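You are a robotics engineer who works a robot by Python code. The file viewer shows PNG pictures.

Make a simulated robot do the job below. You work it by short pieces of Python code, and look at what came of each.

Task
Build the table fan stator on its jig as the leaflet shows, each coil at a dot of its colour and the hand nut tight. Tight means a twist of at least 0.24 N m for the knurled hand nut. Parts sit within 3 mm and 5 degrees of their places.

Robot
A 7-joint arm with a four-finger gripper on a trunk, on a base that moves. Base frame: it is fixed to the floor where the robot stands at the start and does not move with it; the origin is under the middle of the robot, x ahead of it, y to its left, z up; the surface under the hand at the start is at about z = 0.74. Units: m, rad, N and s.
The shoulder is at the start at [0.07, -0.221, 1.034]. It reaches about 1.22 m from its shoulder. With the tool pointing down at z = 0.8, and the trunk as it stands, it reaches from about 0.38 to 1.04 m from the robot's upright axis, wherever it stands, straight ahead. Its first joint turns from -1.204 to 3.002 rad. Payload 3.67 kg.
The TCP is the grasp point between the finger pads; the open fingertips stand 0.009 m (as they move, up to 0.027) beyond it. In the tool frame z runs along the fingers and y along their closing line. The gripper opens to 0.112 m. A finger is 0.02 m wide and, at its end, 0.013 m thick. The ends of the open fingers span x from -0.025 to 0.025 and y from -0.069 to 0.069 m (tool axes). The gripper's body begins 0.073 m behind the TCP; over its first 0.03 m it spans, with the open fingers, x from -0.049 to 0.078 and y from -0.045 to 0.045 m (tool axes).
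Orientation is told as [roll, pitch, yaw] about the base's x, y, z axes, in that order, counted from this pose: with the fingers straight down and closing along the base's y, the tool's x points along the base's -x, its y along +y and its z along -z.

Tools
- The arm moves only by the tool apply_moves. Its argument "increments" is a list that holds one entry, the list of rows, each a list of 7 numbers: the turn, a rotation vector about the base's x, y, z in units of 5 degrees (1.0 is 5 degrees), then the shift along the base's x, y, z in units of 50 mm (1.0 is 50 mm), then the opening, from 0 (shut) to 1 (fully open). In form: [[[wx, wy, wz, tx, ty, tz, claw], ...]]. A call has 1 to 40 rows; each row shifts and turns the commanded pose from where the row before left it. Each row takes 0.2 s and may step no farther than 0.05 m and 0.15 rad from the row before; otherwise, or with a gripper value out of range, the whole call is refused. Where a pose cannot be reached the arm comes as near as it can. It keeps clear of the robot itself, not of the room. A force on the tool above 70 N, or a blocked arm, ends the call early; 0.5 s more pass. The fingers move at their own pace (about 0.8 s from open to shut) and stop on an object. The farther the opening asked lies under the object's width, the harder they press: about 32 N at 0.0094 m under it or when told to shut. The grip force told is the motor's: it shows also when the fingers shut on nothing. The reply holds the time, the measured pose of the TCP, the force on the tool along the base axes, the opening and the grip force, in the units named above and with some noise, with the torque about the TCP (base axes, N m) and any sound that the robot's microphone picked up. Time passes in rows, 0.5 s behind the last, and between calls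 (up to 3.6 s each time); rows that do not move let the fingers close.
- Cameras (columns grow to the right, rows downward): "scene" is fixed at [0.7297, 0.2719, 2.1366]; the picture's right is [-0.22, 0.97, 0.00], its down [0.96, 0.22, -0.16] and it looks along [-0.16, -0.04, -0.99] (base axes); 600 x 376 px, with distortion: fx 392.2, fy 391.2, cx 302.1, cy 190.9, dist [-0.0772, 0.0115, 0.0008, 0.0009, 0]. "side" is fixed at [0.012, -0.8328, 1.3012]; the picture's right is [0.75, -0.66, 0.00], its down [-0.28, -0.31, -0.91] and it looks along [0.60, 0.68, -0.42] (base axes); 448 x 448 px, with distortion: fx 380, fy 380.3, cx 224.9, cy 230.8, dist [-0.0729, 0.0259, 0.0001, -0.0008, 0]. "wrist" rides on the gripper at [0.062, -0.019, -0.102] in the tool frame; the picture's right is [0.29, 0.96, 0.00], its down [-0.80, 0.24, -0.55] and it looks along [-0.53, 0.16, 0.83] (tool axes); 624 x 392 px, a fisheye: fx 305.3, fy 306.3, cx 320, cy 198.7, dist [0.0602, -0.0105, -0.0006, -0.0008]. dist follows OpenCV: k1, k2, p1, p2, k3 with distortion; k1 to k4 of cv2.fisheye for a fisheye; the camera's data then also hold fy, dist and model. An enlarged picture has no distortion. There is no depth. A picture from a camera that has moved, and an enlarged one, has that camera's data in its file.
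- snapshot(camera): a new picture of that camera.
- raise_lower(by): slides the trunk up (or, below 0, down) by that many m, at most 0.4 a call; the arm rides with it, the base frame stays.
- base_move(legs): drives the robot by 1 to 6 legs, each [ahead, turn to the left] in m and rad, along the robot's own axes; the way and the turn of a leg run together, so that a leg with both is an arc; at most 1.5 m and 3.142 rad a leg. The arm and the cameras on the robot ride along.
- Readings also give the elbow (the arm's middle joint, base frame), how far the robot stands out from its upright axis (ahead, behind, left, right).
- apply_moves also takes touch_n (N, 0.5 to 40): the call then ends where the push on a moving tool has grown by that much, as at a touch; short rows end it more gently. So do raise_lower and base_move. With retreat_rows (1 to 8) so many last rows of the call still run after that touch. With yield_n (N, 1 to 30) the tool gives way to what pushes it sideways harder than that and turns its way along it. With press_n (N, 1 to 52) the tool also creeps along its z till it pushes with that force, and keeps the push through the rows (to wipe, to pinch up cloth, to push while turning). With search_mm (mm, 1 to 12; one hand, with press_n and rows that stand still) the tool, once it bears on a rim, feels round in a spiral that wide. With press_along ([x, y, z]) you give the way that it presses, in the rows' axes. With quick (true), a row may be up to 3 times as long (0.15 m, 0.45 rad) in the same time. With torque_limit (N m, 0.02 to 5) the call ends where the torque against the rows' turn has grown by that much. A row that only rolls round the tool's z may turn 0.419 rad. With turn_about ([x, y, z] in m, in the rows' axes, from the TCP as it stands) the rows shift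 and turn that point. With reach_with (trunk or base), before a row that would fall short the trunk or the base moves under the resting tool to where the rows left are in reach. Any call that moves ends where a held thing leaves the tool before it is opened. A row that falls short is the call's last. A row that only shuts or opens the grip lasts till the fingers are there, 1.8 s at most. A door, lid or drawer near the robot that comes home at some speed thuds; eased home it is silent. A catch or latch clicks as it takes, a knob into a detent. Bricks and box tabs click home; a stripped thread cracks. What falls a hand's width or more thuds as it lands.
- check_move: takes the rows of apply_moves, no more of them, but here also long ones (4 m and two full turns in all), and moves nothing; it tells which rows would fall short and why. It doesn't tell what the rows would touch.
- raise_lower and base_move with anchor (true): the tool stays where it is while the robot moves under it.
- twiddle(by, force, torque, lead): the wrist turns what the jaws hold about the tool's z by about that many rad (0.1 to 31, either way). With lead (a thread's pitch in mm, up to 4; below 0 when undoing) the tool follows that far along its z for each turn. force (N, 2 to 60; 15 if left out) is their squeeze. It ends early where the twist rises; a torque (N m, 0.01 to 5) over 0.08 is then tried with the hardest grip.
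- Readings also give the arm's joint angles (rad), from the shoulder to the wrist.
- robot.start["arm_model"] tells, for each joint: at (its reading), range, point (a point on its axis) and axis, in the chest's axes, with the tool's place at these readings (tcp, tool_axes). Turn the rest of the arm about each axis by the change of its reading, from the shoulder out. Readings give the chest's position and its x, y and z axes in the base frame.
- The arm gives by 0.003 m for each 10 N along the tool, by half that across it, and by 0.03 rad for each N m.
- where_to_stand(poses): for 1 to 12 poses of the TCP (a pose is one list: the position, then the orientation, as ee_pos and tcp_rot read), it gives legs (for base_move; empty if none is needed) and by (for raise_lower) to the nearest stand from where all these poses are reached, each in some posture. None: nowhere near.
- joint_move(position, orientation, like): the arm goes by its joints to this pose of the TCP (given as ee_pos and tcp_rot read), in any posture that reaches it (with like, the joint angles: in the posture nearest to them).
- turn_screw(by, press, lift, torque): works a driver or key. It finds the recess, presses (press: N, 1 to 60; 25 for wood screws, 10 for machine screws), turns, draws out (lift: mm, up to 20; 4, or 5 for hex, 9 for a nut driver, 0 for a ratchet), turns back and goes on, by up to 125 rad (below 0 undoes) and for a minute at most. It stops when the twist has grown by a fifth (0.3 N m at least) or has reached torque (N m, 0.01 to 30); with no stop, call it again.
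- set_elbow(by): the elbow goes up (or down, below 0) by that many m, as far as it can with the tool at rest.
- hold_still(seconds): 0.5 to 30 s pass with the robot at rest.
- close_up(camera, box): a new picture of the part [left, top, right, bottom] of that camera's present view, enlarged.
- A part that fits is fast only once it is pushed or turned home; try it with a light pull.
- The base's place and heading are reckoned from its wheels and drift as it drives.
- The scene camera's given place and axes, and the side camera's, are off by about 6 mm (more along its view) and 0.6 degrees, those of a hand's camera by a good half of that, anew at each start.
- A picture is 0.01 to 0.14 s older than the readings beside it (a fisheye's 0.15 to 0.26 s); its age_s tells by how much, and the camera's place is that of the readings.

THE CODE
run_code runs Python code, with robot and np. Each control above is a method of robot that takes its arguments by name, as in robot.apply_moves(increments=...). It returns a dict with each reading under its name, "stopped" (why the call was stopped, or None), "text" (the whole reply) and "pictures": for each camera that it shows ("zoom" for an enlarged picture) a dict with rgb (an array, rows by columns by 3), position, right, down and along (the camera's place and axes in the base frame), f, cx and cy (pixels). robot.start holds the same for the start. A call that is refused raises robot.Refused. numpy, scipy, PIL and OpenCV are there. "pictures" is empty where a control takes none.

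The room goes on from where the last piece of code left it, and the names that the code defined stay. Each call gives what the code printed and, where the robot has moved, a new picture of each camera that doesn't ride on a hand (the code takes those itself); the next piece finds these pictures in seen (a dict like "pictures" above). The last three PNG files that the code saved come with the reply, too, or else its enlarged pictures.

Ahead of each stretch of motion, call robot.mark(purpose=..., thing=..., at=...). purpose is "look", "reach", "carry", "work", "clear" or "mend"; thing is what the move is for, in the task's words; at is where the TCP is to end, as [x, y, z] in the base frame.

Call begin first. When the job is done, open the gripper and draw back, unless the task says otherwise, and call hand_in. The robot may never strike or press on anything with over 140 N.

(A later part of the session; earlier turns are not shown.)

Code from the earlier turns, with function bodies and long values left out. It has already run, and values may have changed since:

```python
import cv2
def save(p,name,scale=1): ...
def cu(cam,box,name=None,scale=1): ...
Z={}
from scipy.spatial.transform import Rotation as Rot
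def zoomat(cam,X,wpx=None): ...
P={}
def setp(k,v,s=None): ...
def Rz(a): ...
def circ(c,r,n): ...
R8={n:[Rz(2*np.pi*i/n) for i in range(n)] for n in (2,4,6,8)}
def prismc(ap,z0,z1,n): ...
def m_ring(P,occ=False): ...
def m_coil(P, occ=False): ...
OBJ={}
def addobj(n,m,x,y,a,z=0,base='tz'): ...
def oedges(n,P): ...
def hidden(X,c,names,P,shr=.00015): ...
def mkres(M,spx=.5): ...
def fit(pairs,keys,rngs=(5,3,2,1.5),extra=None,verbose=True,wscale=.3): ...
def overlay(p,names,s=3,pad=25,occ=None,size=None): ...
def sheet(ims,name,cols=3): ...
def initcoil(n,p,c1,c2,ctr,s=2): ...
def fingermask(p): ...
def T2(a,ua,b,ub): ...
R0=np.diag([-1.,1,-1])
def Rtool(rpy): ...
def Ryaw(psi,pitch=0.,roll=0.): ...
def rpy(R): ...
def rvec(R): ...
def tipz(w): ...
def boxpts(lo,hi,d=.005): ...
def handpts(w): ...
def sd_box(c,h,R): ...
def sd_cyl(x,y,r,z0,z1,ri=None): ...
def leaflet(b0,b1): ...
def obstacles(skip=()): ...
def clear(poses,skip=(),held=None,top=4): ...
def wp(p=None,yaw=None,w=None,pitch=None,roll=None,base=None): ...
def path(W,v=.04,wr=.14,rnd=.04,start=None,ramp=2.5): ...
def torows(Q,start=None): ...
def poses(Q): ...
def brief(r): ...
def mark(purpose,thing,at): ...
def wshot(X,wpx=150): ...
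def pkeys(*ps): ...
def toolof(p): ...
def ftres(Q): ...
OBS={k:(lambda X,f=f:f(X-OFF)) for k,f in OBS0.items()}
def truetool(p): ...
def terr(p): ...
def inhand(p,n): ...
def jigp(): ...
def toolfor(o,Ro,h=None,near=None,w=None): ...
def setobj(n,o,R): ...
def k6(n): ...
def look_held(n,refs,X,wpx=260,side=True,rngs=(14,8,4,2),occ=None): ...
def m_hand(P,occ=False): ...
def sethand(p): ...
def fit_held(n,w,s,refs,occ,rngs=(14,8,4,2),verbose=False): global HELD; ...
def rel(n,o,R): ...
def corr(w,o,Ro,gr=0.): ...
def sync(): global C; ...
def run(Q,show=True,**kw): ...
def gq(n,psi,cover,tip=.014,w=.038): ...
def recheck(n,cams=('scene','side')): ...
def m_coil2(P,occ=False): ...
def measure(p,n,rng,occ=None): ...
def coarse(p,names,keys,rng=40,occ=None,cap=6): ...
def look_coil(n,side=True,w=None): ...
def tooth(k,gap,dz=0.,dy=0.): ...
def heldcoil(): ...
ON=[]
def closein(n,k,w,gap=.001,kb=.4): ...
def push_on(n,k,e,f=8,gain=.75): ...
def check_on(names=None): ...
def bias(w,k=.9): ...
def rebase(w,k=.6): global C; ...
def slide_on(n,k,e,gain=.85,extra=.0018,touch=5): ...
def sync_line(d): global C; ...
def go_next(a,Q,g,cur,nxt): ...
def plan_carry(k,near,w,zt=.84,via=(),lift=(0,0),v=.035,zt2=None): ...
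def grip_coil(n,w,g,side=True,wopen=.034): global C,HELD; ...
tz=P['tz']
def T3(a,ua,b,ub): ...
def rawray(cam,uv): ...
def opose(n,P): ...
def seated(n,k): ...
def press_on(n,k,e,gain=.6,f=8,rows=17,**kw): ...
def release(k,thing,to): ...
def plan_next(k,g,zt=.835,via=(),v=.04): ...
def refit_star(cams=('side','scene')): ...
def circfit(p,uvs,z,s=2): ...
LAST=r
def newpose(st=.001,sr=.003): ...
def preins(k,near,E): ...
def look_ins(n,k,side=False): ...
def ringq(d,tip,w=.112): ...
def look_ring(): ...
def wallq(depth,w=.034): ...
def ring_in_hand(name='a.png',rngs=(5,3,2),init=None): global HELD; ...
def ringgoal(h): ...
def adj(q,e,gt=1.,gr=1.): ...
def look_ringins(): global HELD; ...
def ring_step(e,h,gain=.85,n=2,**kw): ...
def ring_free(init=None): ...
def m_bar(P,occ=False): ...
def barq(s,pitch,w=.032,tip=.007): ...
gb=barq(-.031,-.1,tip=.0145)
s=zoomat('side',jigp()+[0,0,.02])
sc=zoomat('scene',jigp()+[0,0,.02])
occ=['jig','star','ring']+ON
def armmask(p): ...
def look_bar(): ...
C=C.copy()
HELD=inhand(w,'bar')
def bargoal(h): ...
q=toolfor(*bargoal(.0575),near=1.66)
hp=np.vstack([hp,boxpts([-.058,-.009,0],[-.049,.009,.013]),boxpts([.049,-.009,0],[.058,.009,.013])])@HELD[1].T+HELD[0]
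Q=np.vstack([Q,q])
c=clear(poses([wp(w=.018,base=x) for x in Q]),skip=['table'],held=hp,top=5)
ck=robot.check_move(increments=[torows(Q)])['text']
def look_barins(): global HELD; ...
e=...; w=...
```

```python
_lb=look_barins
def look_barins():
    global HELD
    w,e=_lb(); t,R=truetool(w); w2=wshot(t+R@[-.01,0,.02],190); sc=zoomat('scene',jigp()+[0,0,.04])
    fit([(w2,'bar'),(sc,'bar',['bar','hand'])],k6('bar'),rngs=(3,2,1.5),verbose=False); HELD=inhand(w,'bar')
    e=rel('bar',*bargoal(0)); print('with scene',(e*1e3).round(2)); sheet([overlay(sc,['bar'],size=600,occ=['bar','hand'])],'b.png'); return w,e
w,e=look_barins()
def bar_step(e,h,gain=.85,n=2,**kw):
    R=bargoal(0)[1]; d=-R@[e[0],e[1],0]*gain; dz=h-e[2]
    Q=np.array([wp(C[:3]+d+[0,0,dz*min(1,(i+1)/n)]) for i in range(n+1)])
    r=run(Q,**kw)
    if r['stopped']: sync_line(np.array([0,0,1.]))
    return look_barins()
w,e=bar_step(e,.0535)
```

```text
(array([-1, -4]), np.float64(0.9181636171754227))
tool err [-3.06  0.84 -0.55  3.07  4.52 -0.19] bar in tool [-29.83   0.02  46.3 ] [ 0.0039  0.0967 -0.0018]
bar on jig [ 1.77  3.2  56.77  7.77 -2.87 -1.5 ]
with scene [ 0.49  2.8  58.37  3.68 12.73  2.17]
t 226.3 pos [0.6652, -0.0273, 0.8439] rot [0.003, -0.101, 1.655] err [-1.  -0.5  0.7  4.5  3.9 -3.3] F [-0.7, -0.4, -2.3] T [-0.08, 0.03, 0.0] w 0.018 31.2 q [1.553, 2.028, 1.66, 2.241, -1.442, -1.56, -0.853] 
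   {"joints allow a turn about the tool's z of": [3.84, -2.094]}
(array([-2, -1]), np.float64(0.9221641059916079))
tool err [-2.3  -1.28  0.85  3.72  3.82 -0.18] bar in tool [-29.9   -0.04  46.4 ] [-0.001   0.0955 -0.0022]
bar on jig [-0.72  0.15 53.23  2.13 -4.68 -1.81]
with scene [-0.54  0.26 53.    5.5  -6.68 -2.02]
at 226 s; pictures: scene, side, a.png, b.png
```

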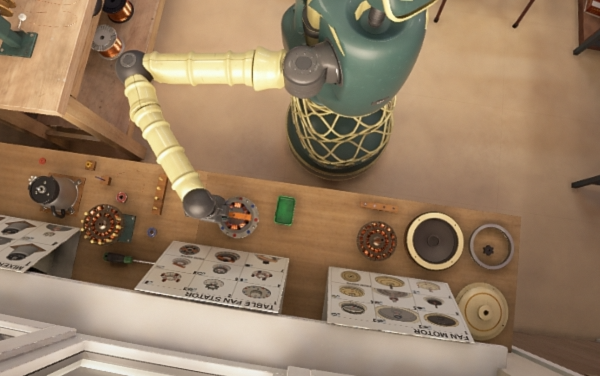

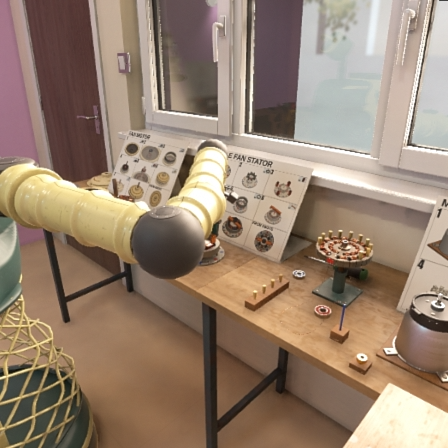

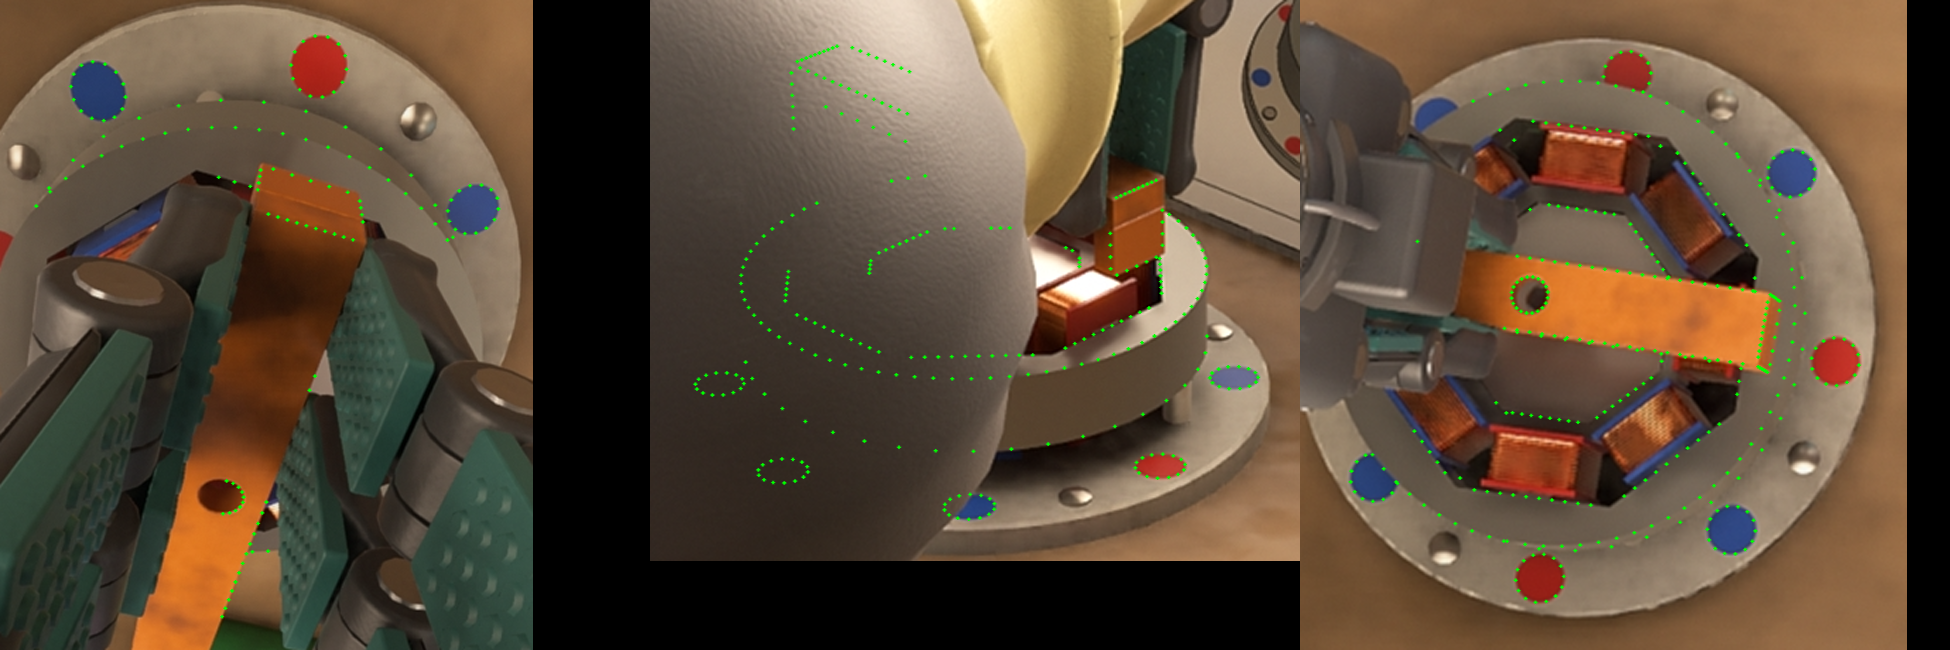

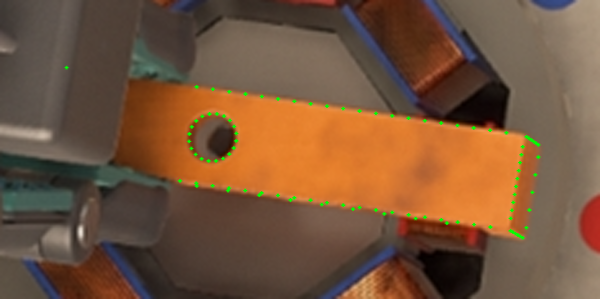

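```python
R=bargoal(0)[1]; d=-R@[e[0],e[1],0]*.9
st=np.array([.2,.8,1.2,1.6,2.4,3,3,3,2.6,1.8,1.2,.9,.6,0]); u=np.cumsum(st)/st.sum()
r=run(np.array([wp(C[:3]+d-[0,0,(e[2]-.0308)*x]) for x in u]),touch_n=5)
if r['stopped']: sync_line(np.array([0,0,1.]))
w,e=look_barins()
```

```text
t 229.2 pos [0.6649, -0.0257, 0.8224] rot [0.003, -0.099, 1.655] err [-1.5  0.6  1.4  2.5  3.8 -3.3] F [-0.4, -2.2, 1.4] T [-0.06, 0.0, 0.09] w 0.018 31.7 q [1.543, 2.026, 1.618, 2.244, -1.471, -1.517, -0.853] 
   {"joints allow a turn about the tool's z of": [3.84, -2.094]}
(array([0, 2]), np.float64(0.9434999863879722))
tool err [-2.25  0.14  1.25  1.47  5.05 -0.42] bar in tool [-29.46  -0.08  45.62] [ 0.0001  0.1013 -0.0007]
bar on jig [ 0.57 -0.25 32.08  4.51  3.28 -0.6 ]
with scene [ 1.16  0.02 31.35 10.88 -3.84 -1.37]
at 229 s; pictures: scene, side, a.png, b.png
```

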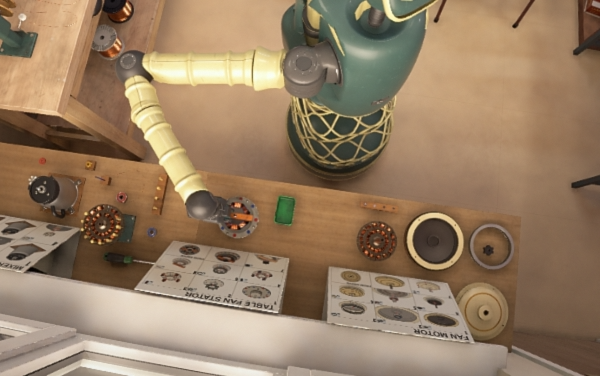

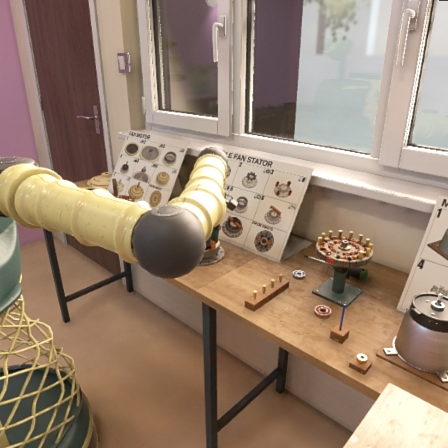

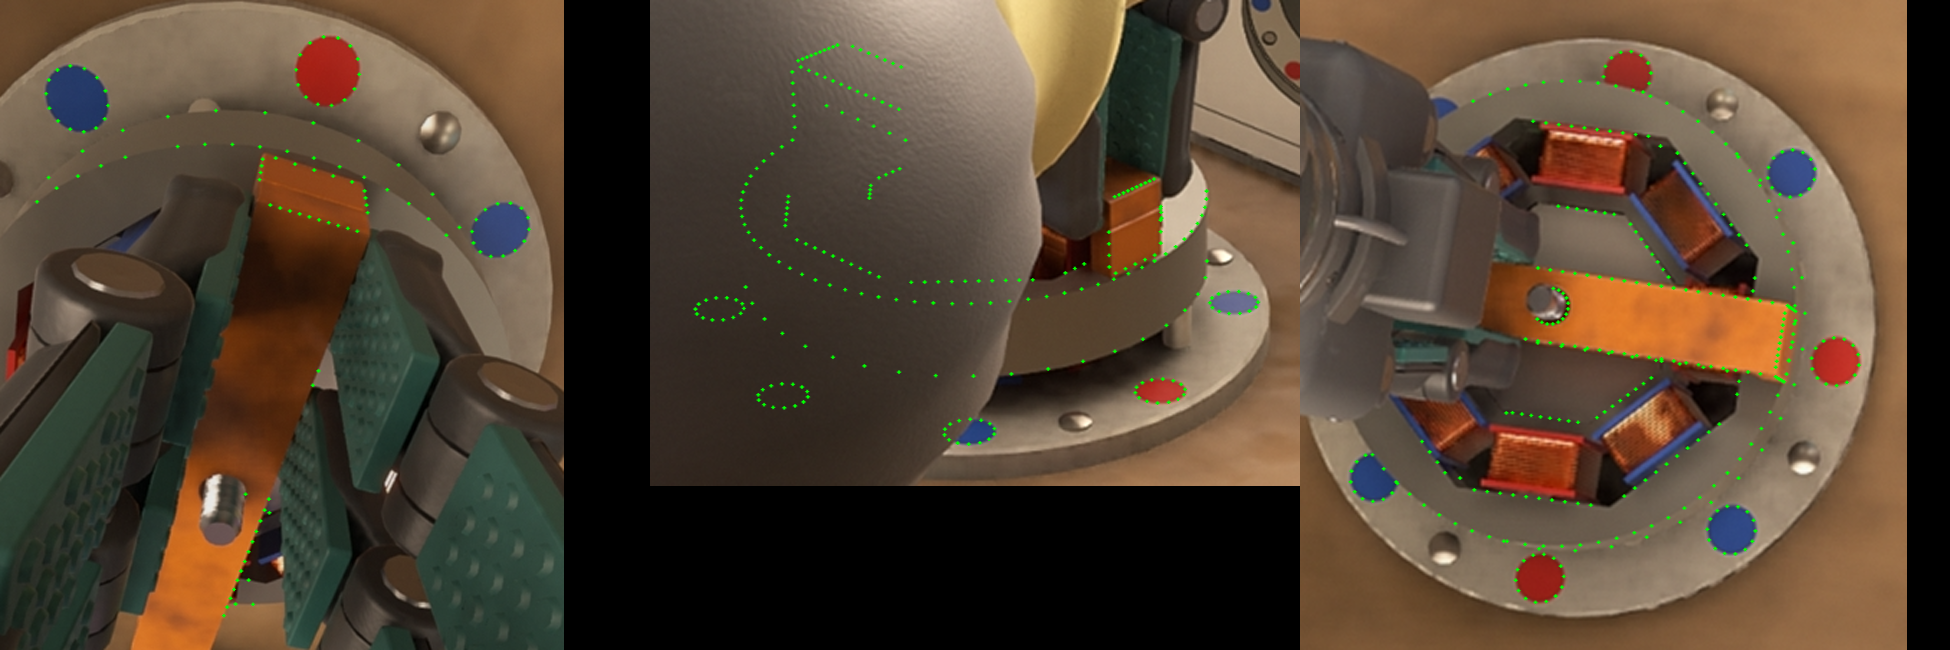

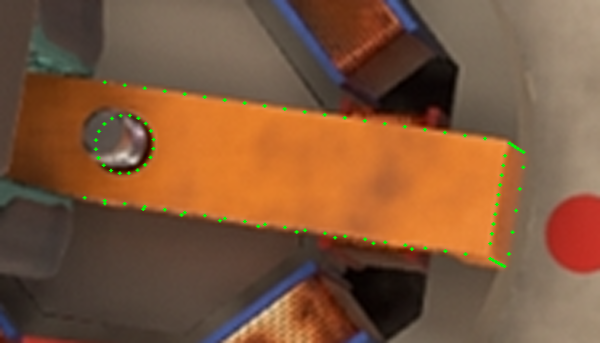

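```python
def nutr(t,P): return P['n_r0']+P['n_r1']*np.cos(6*t)+P['n_r2']*np.cos(12*t)+P['n_r3']*np.cos(18*t)
def m_nut(P,occ=False):
    h=P['n_h']
    if occ: return [prismc(P['n_r0']-P['n_r1']-.001,0,h,12)]+[(N@R.T,d) for R in R8[6] for N,d in [(lambda N,d:(N,d+N[:,0]*(P['n_r0']+P['n_r1']-.0062)))(*prismc(.0052,0,h,12))]]
    t=np.arange(96)*2*np.pi/96; f=lambda t:np.c_[nutr(t,P)*np.cos(t),nutr(t,P)*np.sin(t),0*t]
    X=f(t); T=f(t+1e-4)-X; T/=np.linalg.norm(T,axis=1)[:,None]
    return np.vstack([np.c_[X+[0,0,h],T],np.c_[X,T][::2],circ([0,0,h],P['n_rh'],16)])
P.update(n_r0=.0165,n_r1=.0025,n_r2=0.,n_r3=0.,n_h=.019,n_rh=.004)
addobj('nut',m_nut,.5725,.9027,np.arctan2(.0086,.0366))
sc=zoomat('scene',[.5725,.9027,.75])
fit([(sc,'nut'),(Z['side_far'],'nut')],['nut_x','nut_y','nut_a','n_r0','n_r1','n_r2','n_h','n_rh'],rngs=(3,2,1.5))
sheet([overlay(x,['nut'],size=600) for x in (sc,Z['side_far'])],'a.png')
def nutq(psi,tip,w=.046): return np.array([P['nut_x'],P['nut_y'],tz+tip+.0283,0,0,psi,w])
for k in (0,1,2,3):
    psi=P['nut_a']+k*np.pi/3; print(psi,clear(poses([nutq(psi,.005)]),skip=['table']))
```

```text
n 233 med px 0.13 nut_x=572.34±0.07 nut_y=902.98±0.09 nut_a=207.54±6.35 n_r0=16.50±0.06 n_r1=2.31±0.08 n_r2=0.04±0.08 n_h=18.69±0.12 n_rh=4.03±0.12
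0.2075385242419066 [('gring', np.float64(4.2), 0), ('nut', np.float64(4.2), 0), ('bowl', np.float64(41.5), 0), ('cover', np.float64(88.5), 0)]
1.2547360754385042 [('nut', np.float64(4.3), 0), ('gring', np.float64(4.4), 0), ('bowl', np.float64(49.9), 0), ('cover', np.float64(70.3), 0)]
2.301933626635102 [('nut', np.float64(4.4), 0), ('gring', np.float64(6.3), 0), ('bowl', np.float64(40.6), 0), ('cover', np.float64(69.9), 0)]
3.3491311778317 [('gring', np.float64(4.2), 0), ('nut', np.float64(4.2), 0), ('bowl', np.float64(41.5), 0), ('cover', np.float64(88.5), 0)]
at 229 s; pictures: a.png
```

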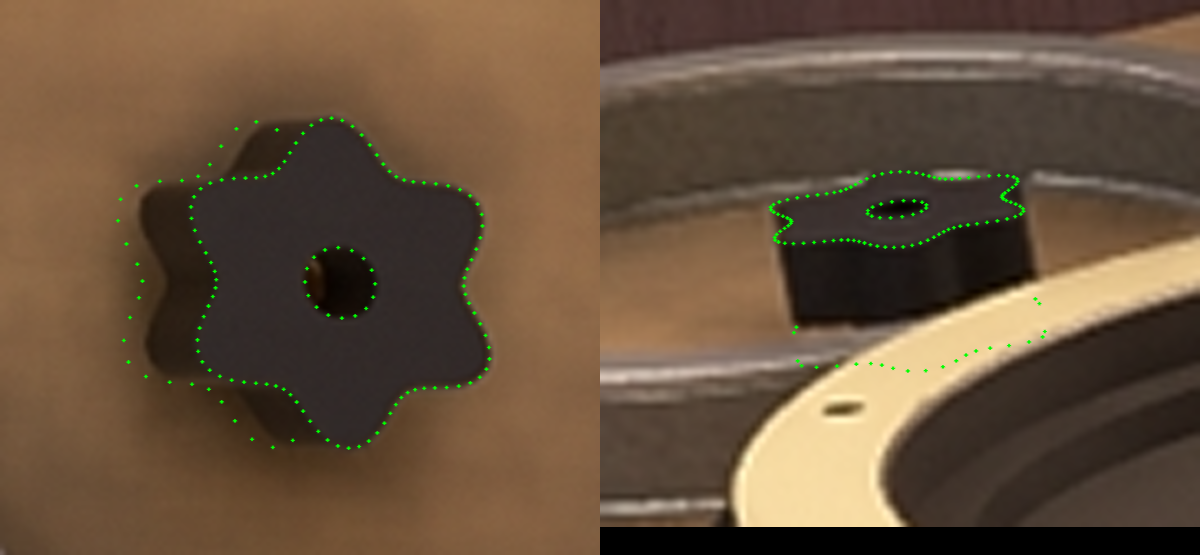

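```python
import inspect
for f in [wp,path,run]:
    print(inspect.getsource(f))
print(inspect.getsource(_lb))
o=OBJ['nut']; print(type(o), o if not hasattr(o,'keys') else o.keys())
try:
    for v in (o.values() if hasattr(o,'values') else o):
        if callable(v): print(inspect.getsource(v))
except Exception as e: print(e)
N0=np.array([P['nut_x'],P['nut_y'],tz+.01])
s=zoomat('side',N0,40); sc=zoomat('scene',N0,60)
sheet([cv2.resize(x['rgb'],None,fx=1.6,fy=1.6,interpolation=cv2.INTER_CUBIC) for x in (s,sc)],'a.png')
check_on()
```

```text
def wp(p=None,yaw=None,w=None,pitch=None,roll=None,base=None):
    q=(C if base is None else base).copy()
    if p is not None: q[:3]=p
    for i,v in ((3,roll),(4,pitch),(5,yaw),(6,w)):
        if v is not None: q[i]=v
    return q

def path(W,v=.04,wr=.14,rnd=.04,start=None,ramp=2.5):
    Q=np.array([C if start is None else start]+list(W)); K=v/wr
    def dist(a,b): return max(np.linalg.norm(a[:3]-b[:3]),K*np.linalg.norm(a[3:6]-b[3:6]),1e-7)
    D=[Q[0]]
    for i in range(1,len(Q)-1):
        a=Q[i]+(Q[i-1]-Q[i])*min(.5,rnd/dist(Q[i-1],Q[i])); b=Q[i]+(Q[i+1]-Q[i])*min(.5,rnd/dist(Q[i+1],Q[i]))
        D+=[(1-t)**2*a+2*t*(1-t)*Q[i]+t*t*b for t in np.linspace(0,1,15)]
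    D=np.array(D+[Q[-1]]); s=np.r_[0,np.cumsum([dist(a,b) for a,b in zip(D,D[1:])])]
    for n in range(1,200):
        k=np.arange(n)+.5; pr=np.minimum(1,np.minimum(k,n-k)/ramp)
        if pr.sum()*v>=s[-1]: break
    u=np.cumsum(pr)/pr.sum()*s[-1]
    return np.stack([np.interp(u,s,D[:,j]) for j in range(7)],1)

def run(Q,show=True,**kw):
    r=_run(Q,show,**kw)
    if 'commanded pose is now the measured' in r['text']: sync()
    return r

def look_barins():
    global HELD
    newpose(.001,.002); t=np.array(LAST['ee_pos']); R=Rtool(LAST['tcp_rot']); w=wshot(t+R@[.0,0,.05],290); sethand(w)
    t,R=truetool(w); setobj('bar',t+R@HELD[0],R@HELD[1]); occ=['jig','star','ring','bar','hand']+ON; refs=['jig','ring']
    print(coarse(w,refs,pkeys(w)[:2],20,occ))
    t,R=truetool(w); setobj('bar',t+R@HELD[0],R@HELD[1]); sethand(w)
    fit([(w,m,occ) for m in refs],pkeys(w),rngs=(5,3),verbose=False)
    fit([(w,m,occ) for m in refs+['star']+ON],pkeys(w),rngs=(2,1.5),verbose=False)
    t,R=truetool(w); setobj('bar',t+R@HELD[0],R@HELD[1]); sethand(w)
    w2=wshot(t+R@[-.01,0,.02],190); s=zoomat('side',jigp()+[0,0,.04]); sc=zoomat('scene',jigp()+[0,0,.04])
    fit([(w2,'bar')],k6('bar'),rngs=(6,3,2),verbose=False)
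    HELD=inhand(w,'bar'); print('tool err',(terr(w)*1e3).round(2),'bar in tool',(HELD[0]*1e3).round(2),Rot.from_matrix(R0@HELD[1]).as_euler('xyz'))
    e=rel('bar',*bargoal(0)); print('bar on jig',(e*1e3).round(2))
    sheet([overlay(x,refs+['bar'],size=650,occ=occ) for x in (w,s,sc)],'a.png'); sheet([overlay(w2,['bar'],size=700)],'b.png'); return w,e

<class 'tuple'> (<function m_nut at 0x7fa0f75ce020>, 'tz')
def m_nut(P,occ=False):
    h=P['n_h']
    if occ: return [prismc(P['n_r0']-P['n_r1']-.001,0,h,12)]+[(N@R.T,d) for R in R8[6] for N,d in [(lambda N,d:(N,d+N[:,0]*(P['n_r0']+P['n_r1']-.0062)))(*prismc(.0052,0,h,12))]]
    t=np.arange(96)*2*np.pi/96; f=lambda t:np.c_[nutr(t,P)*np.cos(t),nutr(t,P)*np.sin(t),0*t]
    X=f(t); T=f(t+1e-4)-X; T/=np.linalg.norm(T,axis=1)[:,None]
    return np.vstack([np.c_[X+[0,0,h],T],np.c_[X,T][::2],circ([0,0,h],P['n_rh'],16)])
at 229 s; pictures: a.png, b.png
```

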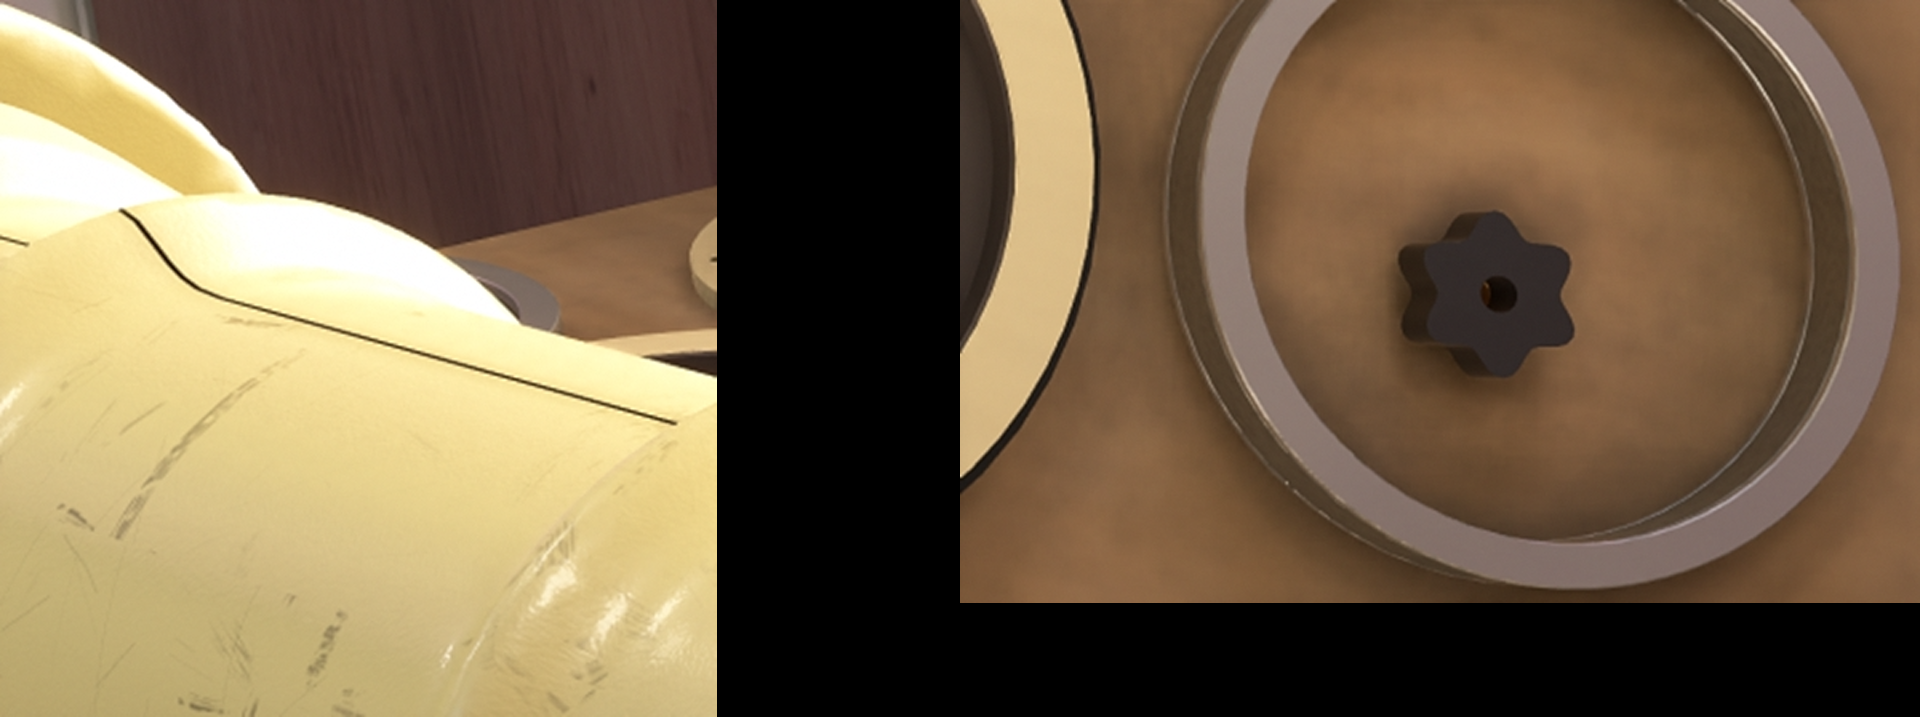

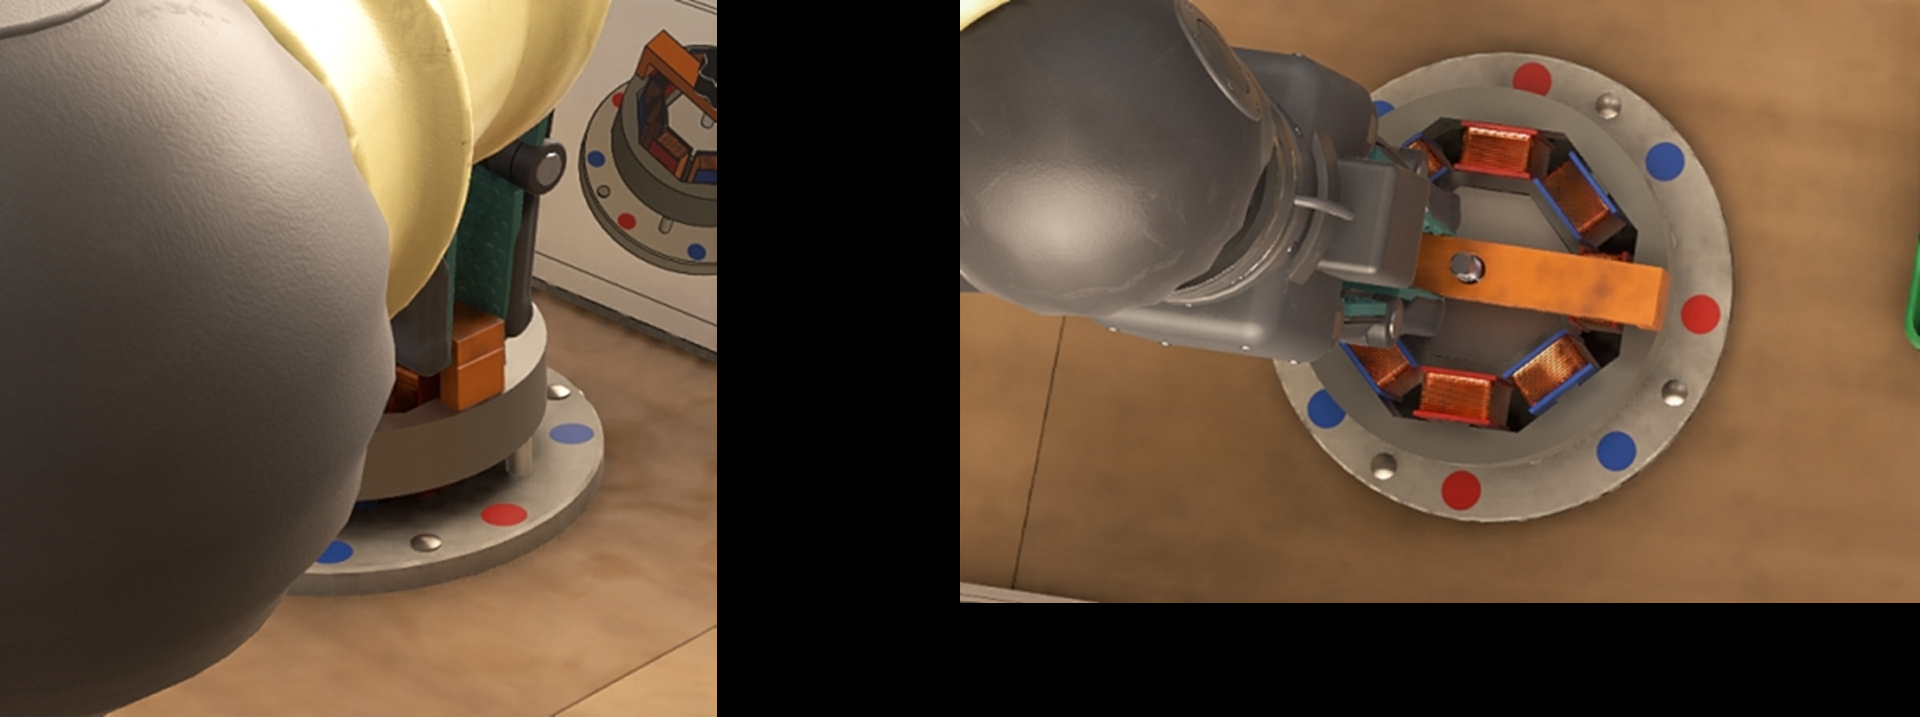

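```python
psi=P['nut_a']+2*np.pi/3
g=nutq(psi,.007)
pre=g.copy(); pre[2]+=.035
Q0=np.array([wp(w=.030)])
s0=Q0[-1]
up=wp(C[:3]+[0,0,.05],base=s0)
W=[up,wp([.64,.10,.95],yaw=1.75,pitch=0,roll=0,w=.036,base=s0),wp([.58,.80,.95],yaw=psi-.05,pitch=0,roll=0,w=.046,base=s0),wp([g[0],g[1],.89],base=g),pre]
Q1=path(W,start=s0,v=.045,rnd=.05)
print(len(Q1),clear(poses(Q1),top=6))
print(clear(poses([g]),skip=()))
r=robot.check_move(increments=[torows(np.vstack([Q0,Q1,[g]]))]); print(r['text'])
print(Q1[:6].round(4))
```

```text
27 [('stud', np.float64(9.8), 0), ('core', np.float64(12.7), 0), ('ringon', np.float64(20.8), 0), ('gring', np.float64(24.0), 26), ('nut', np.float64(25.2), 26), ('table', np.float64(43.8), 26)]
[('nut', np.float64(4.4), 0), ('gring', np.float64(6.6), 0), ('table', np.float64(8.8), 0), ('bowl', np.float64(41.1), 0)]
every row is in reach
[[ 0.6664 -0.0263  0.8298 -0.0006 -0.0961  1.6587  0.03  ]
 [ 0.6661 -0.0246  0.8561 -0.0005 -0.0948  1.6599  0.0301]
 [ 0.6602  0.0033  0.8889 -0.0004 -0.0736  1.6801  0.0314]
 [ 0.6526  0.0398  0.9124 -0.0003 -0.0458  1.7065  0.0331]
 [ 0.6451  0.0773  0.9342 -0.0001 -0.0192  1.7336  0.0348]
 [ 0.6389  0.1189  0.9473 -0.     -0.0033  1.7635  0.0361]]
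at 229 s; pictures: scene, side
```

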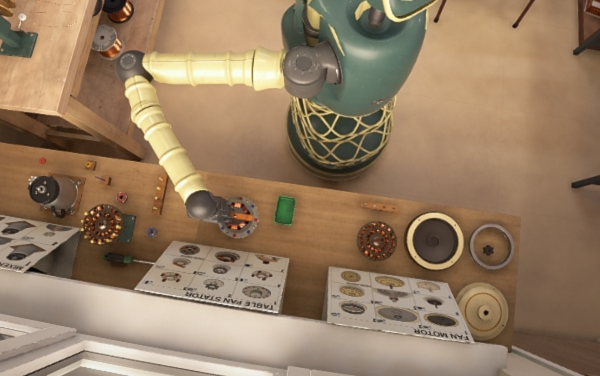

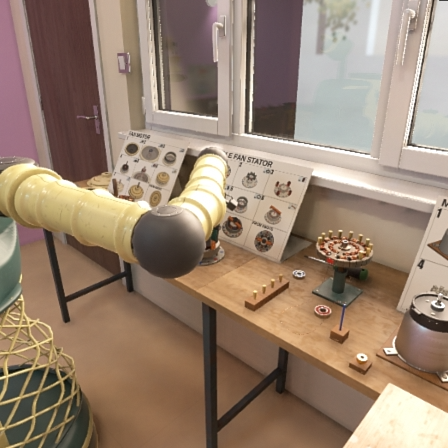

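```python
mark('clear','clamp bar',up)
r=run(Q0)
mark('reach','hand nut',g)
Q1=path(W,v=.045,rnd=.04)
r=run(np.vstack([Q1,Q1[-1:]]))
print(r['joint angles'],r['elbow'])
newpose(.001,.003)
w=wshot(np.array([P['nut_x'],P['nut_y'],tz+.012]),110); sethand(w)
save(w,'a.png',1.5)
check_on()
```

```text
t 230.0 pos [0.6672, -0.0263, 0.8202] rot [0.005, -0.099, 1.655] err [ 0.8  0.  -0.8  2.4  5.8 -3.1] F [0.0, -0.1, -1.0] T [0.0, -0.02, 0.01] w 0.0294 0.2 q [1.541, 2.026, 1.614, 2.243, -1.473, -1.515, -0.853] 
   {'mean force': [-0.37, -0.59, 0.73], "joints allow a turn about the tool's z of": [3.84, -2.094]}
t 236.4 pos [0.5694, 0.9044, 0.8081] rot [0.002, -0.004, 2.299] err [-2.9  1.4 -1.4  1.6  4.2 -2.9] F [0.3, 0.1, -0.5] T [0.0, 0.0, 0.01] w 0.0449 0.1 q [1.567, 0.079, 1.567, 1.281, -1.569, -1.564, -0.511] 
   {"joints allow a turn about the tool's z of": [3.491, -2.443]}
[1.567, 0.079, 1.567, 1.281, -1.569, -1.564, -0.511] [0.6378, 0.4272, 1.0341]
at 236 s; pictures: scene, side, a.png, b.png
```

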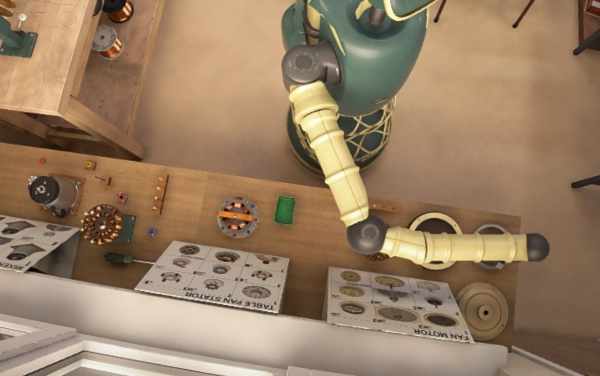

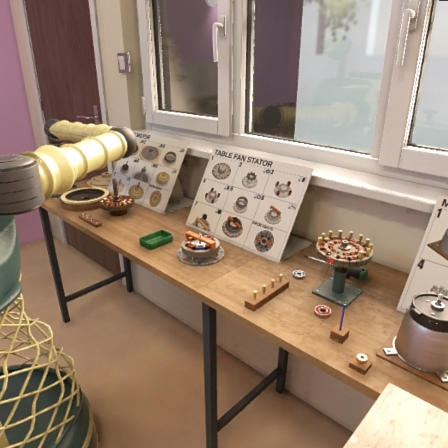

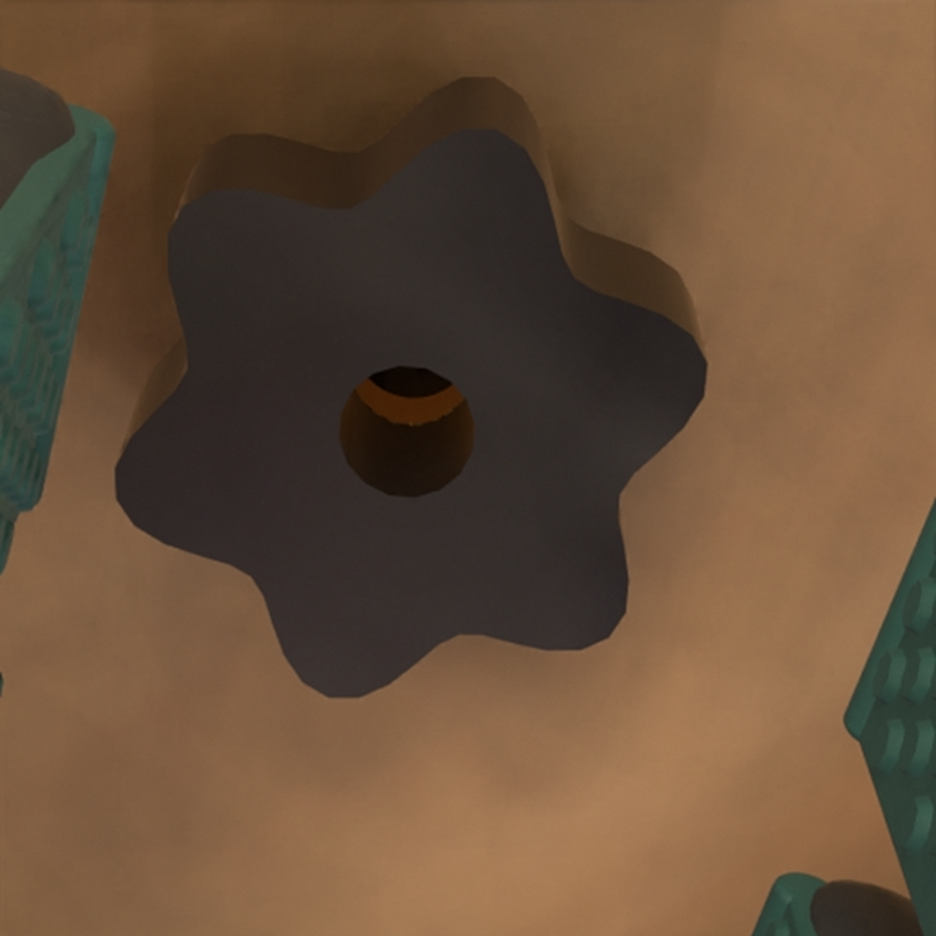

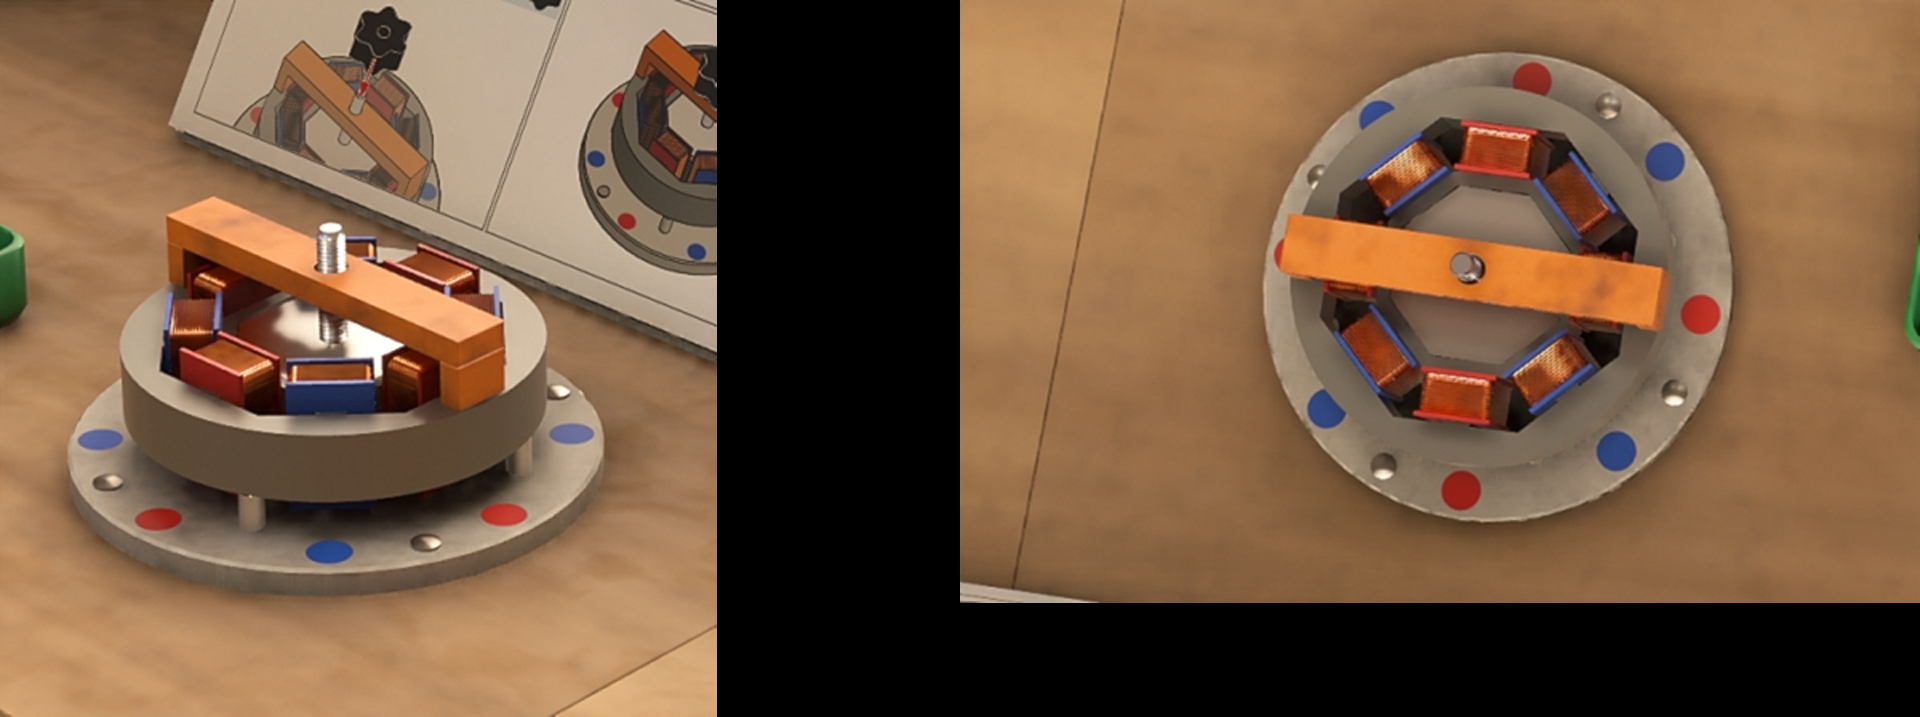

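```python
setp('n_b',.006,.004)
def m_nut(P,occ=False):
    h=P['n_h']; b=P['n_b']
    if occ: return [prismc(P['n_r0']-P['n_r1']-.001,b,h,12)]+[(N@R.T,d) for R in R8[6] for N,d in [(lambda N,d:(N,d+N[:,0]*(P['n_r0']+P['n_r1']-.0062)))(*prismc(.0052,b,h,12))]]
    t=np.arange(96)*2*np.pi/96; f=lambda t:np.c_[nutr(t,P)*np.cos(t),nutr(t,P)*np.sin(t),0*t]
    X=f(t); T=f(t+1e-4)-X; T/=np.linalg.norm(T,axis=1)[:,None]
    return np.vstack([np.c_[X+[0,0,h],T],np.c_[X+[0,0,b],T],circ([0,0,h],P['n_rh'],16)])
OBJ['nut']=(m_nut,'tz')
print(coarse(w,['nut'],pkeys(w)[:2],60,['nut','hand']))
fit([(w,'nut')],pkeys(w)+['nut_a','n_b'],rngs=(10,6,3,2))
print((terr(w)*1e3).round(2))
o,R=inhand(w,'nut'); print(o*1e3,Rot.from_matrix(R0@R).as_euler('xyz'))
w3=wshot(np.array([P['nut_x'],P['nut_y'],tz+.012]),380)
sheet([overlay(w,['nut'],size=700),w3['rgb']],'a.png')
p=cu('side',[188,195,248,255]); save(p,'b.png',2)
```

```text
(array([-14, -14]), np.float64(0.8129059785751769))
n 148 med px 0.46 p76_tx=-1.96±0.11 p76_ty=-0.36±0.11 p76_tz=-0.74±0.12 p76_rx=0.74±2.19 p76_ry=0.45±2.13 p76_rz=-0.00±3.00 nut_a=204.07±3.23 n_b=5.77±0.17
[-5.69  1.91 -0.45  0.4   5.33  1.31]
[ 5.4943 -3.2111 69.8184] [-0.0015 -0.0051 -2.0992]
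at 236 s; pictures: a.png, b.png
```

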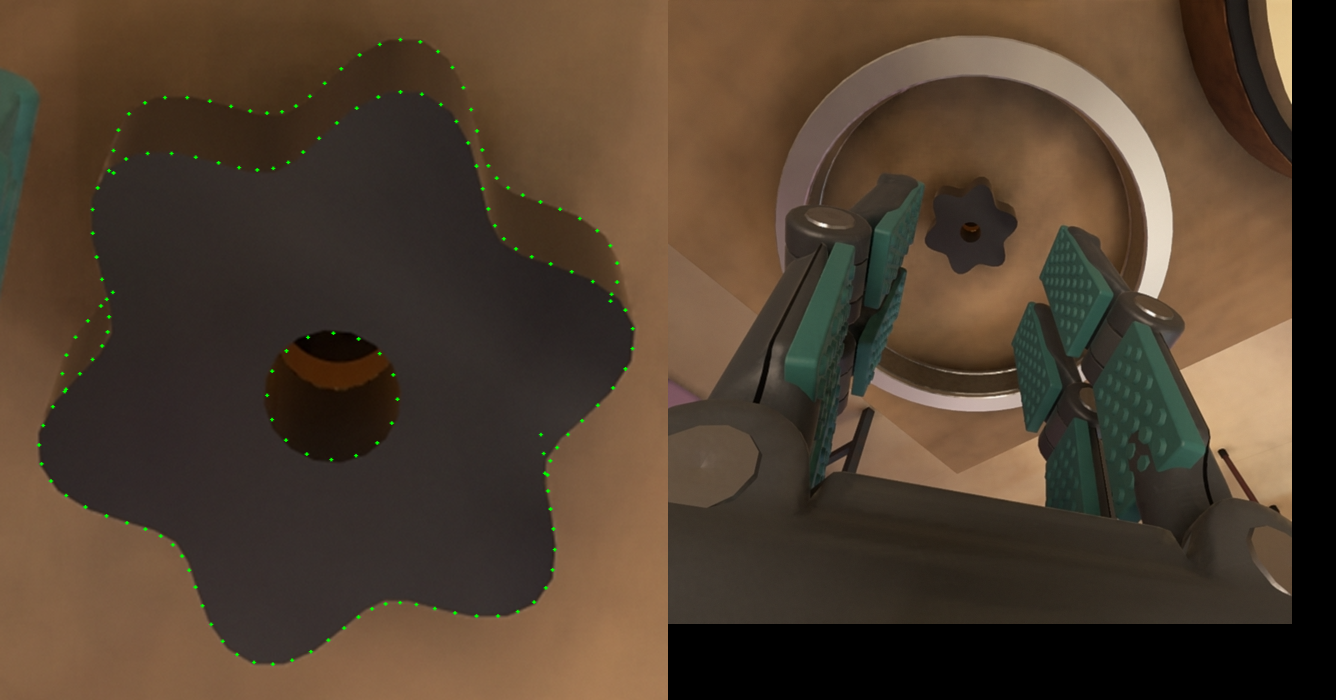

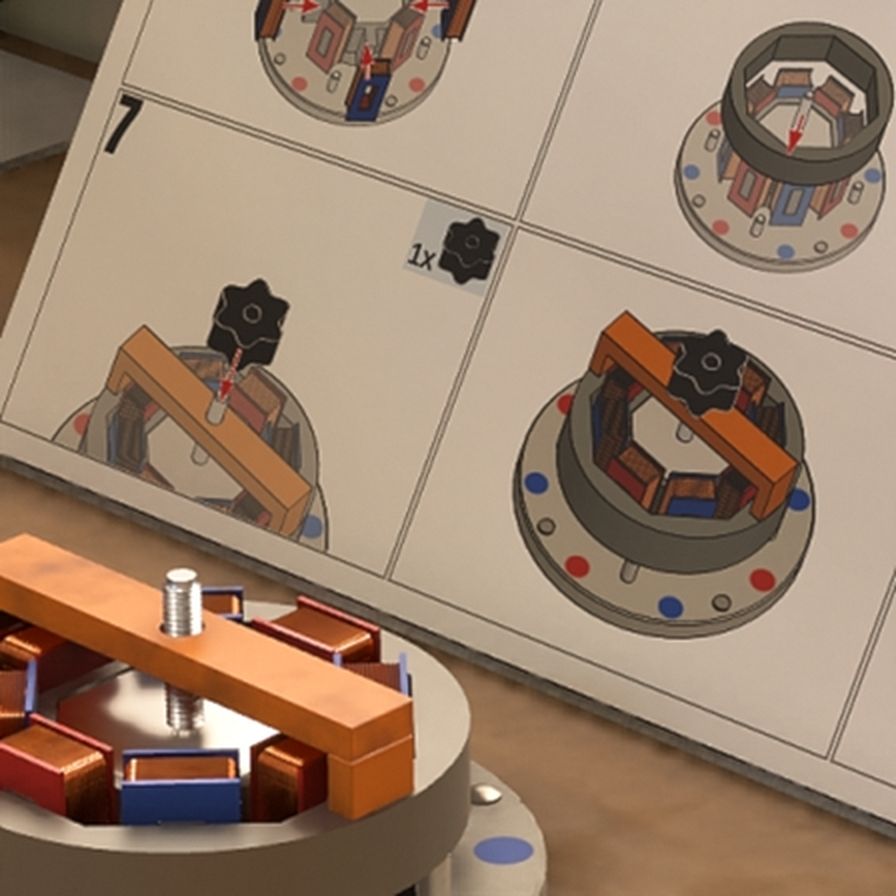

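```python
psi=P['nut_a']+2*np.pi/3
g=nutq(psi,.005)
q=g.copy(); q[:2]+=[.0045,-.0013]; q[2]+=.009; q[4]=.002
a=q.copy(); a[2]+=.016
Q=path([a,q],v=.012,rnd=.008)
print(len(Q),clear(poses(Q)))
r=run(np.vstack([Q,Q[-1:]]))
newpose(.001,.003)
w=wshot(np.array([P['nut_x'],P['nut_y'],tz+.012]),150); sethand(w)
print(coarse(w,['nut'],pkeys(w)[:2],40,['nut','hand']))
fit([(w,'nut',['nut','hand'])],pkeys(w),rngs=(6,3,2))
print((terr(w)*1e3).round(2))
o,R=inhand(w,'nut'); print(o*1e3,Rot.from_matrix(R0@R).as_euler('xyz'))
sheet([overlay(w,['nut'],size=700,occ=['nut','hand']),w['rgb']],'a.png')
```

```text
5 [('nut', np.float64(1.5), 3), ('gring', np.float64(5.4), 3), ('table', np.float64(15.7), 4), ('bowl', np.float64(41.3), 3)]
t 237.8 pos [0.5764, 0.9022, 0.7816] rot [0.002, -0.004, 2.299] err [-0.4  0.5  0.1  3.1  5.5  0.5] F [-0.1, 0.1, -0.2] T [0.04, -0.02, -0.03] w 0.0449 0.1 q [1.546, 0.084, 1.546, 1.278, -1.583, -1.536, -0.52] 
   {"joints allow a turn about the tool's z of": [3.491, -2.443]}
(array([-20, -15]), np.float64(0.7179434837014721))
n 149 med px 0.47 p77_tx=-3.12±0.06 p77_ty=-0.68±0.06 p77_tz=-1.09±0.10 p77_rx=-1.26±2.06 p77_ry=0.34±2.01 p77_rz=-1.24±1.35
[-4.01  0.62 -0.69  2.78  6.81  4.57]
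[-0.642  -0.2199 41.6132] [-0.0024 -0.0051 -2.099 ]
at 238 s; pictures: scene, side, a.png
```

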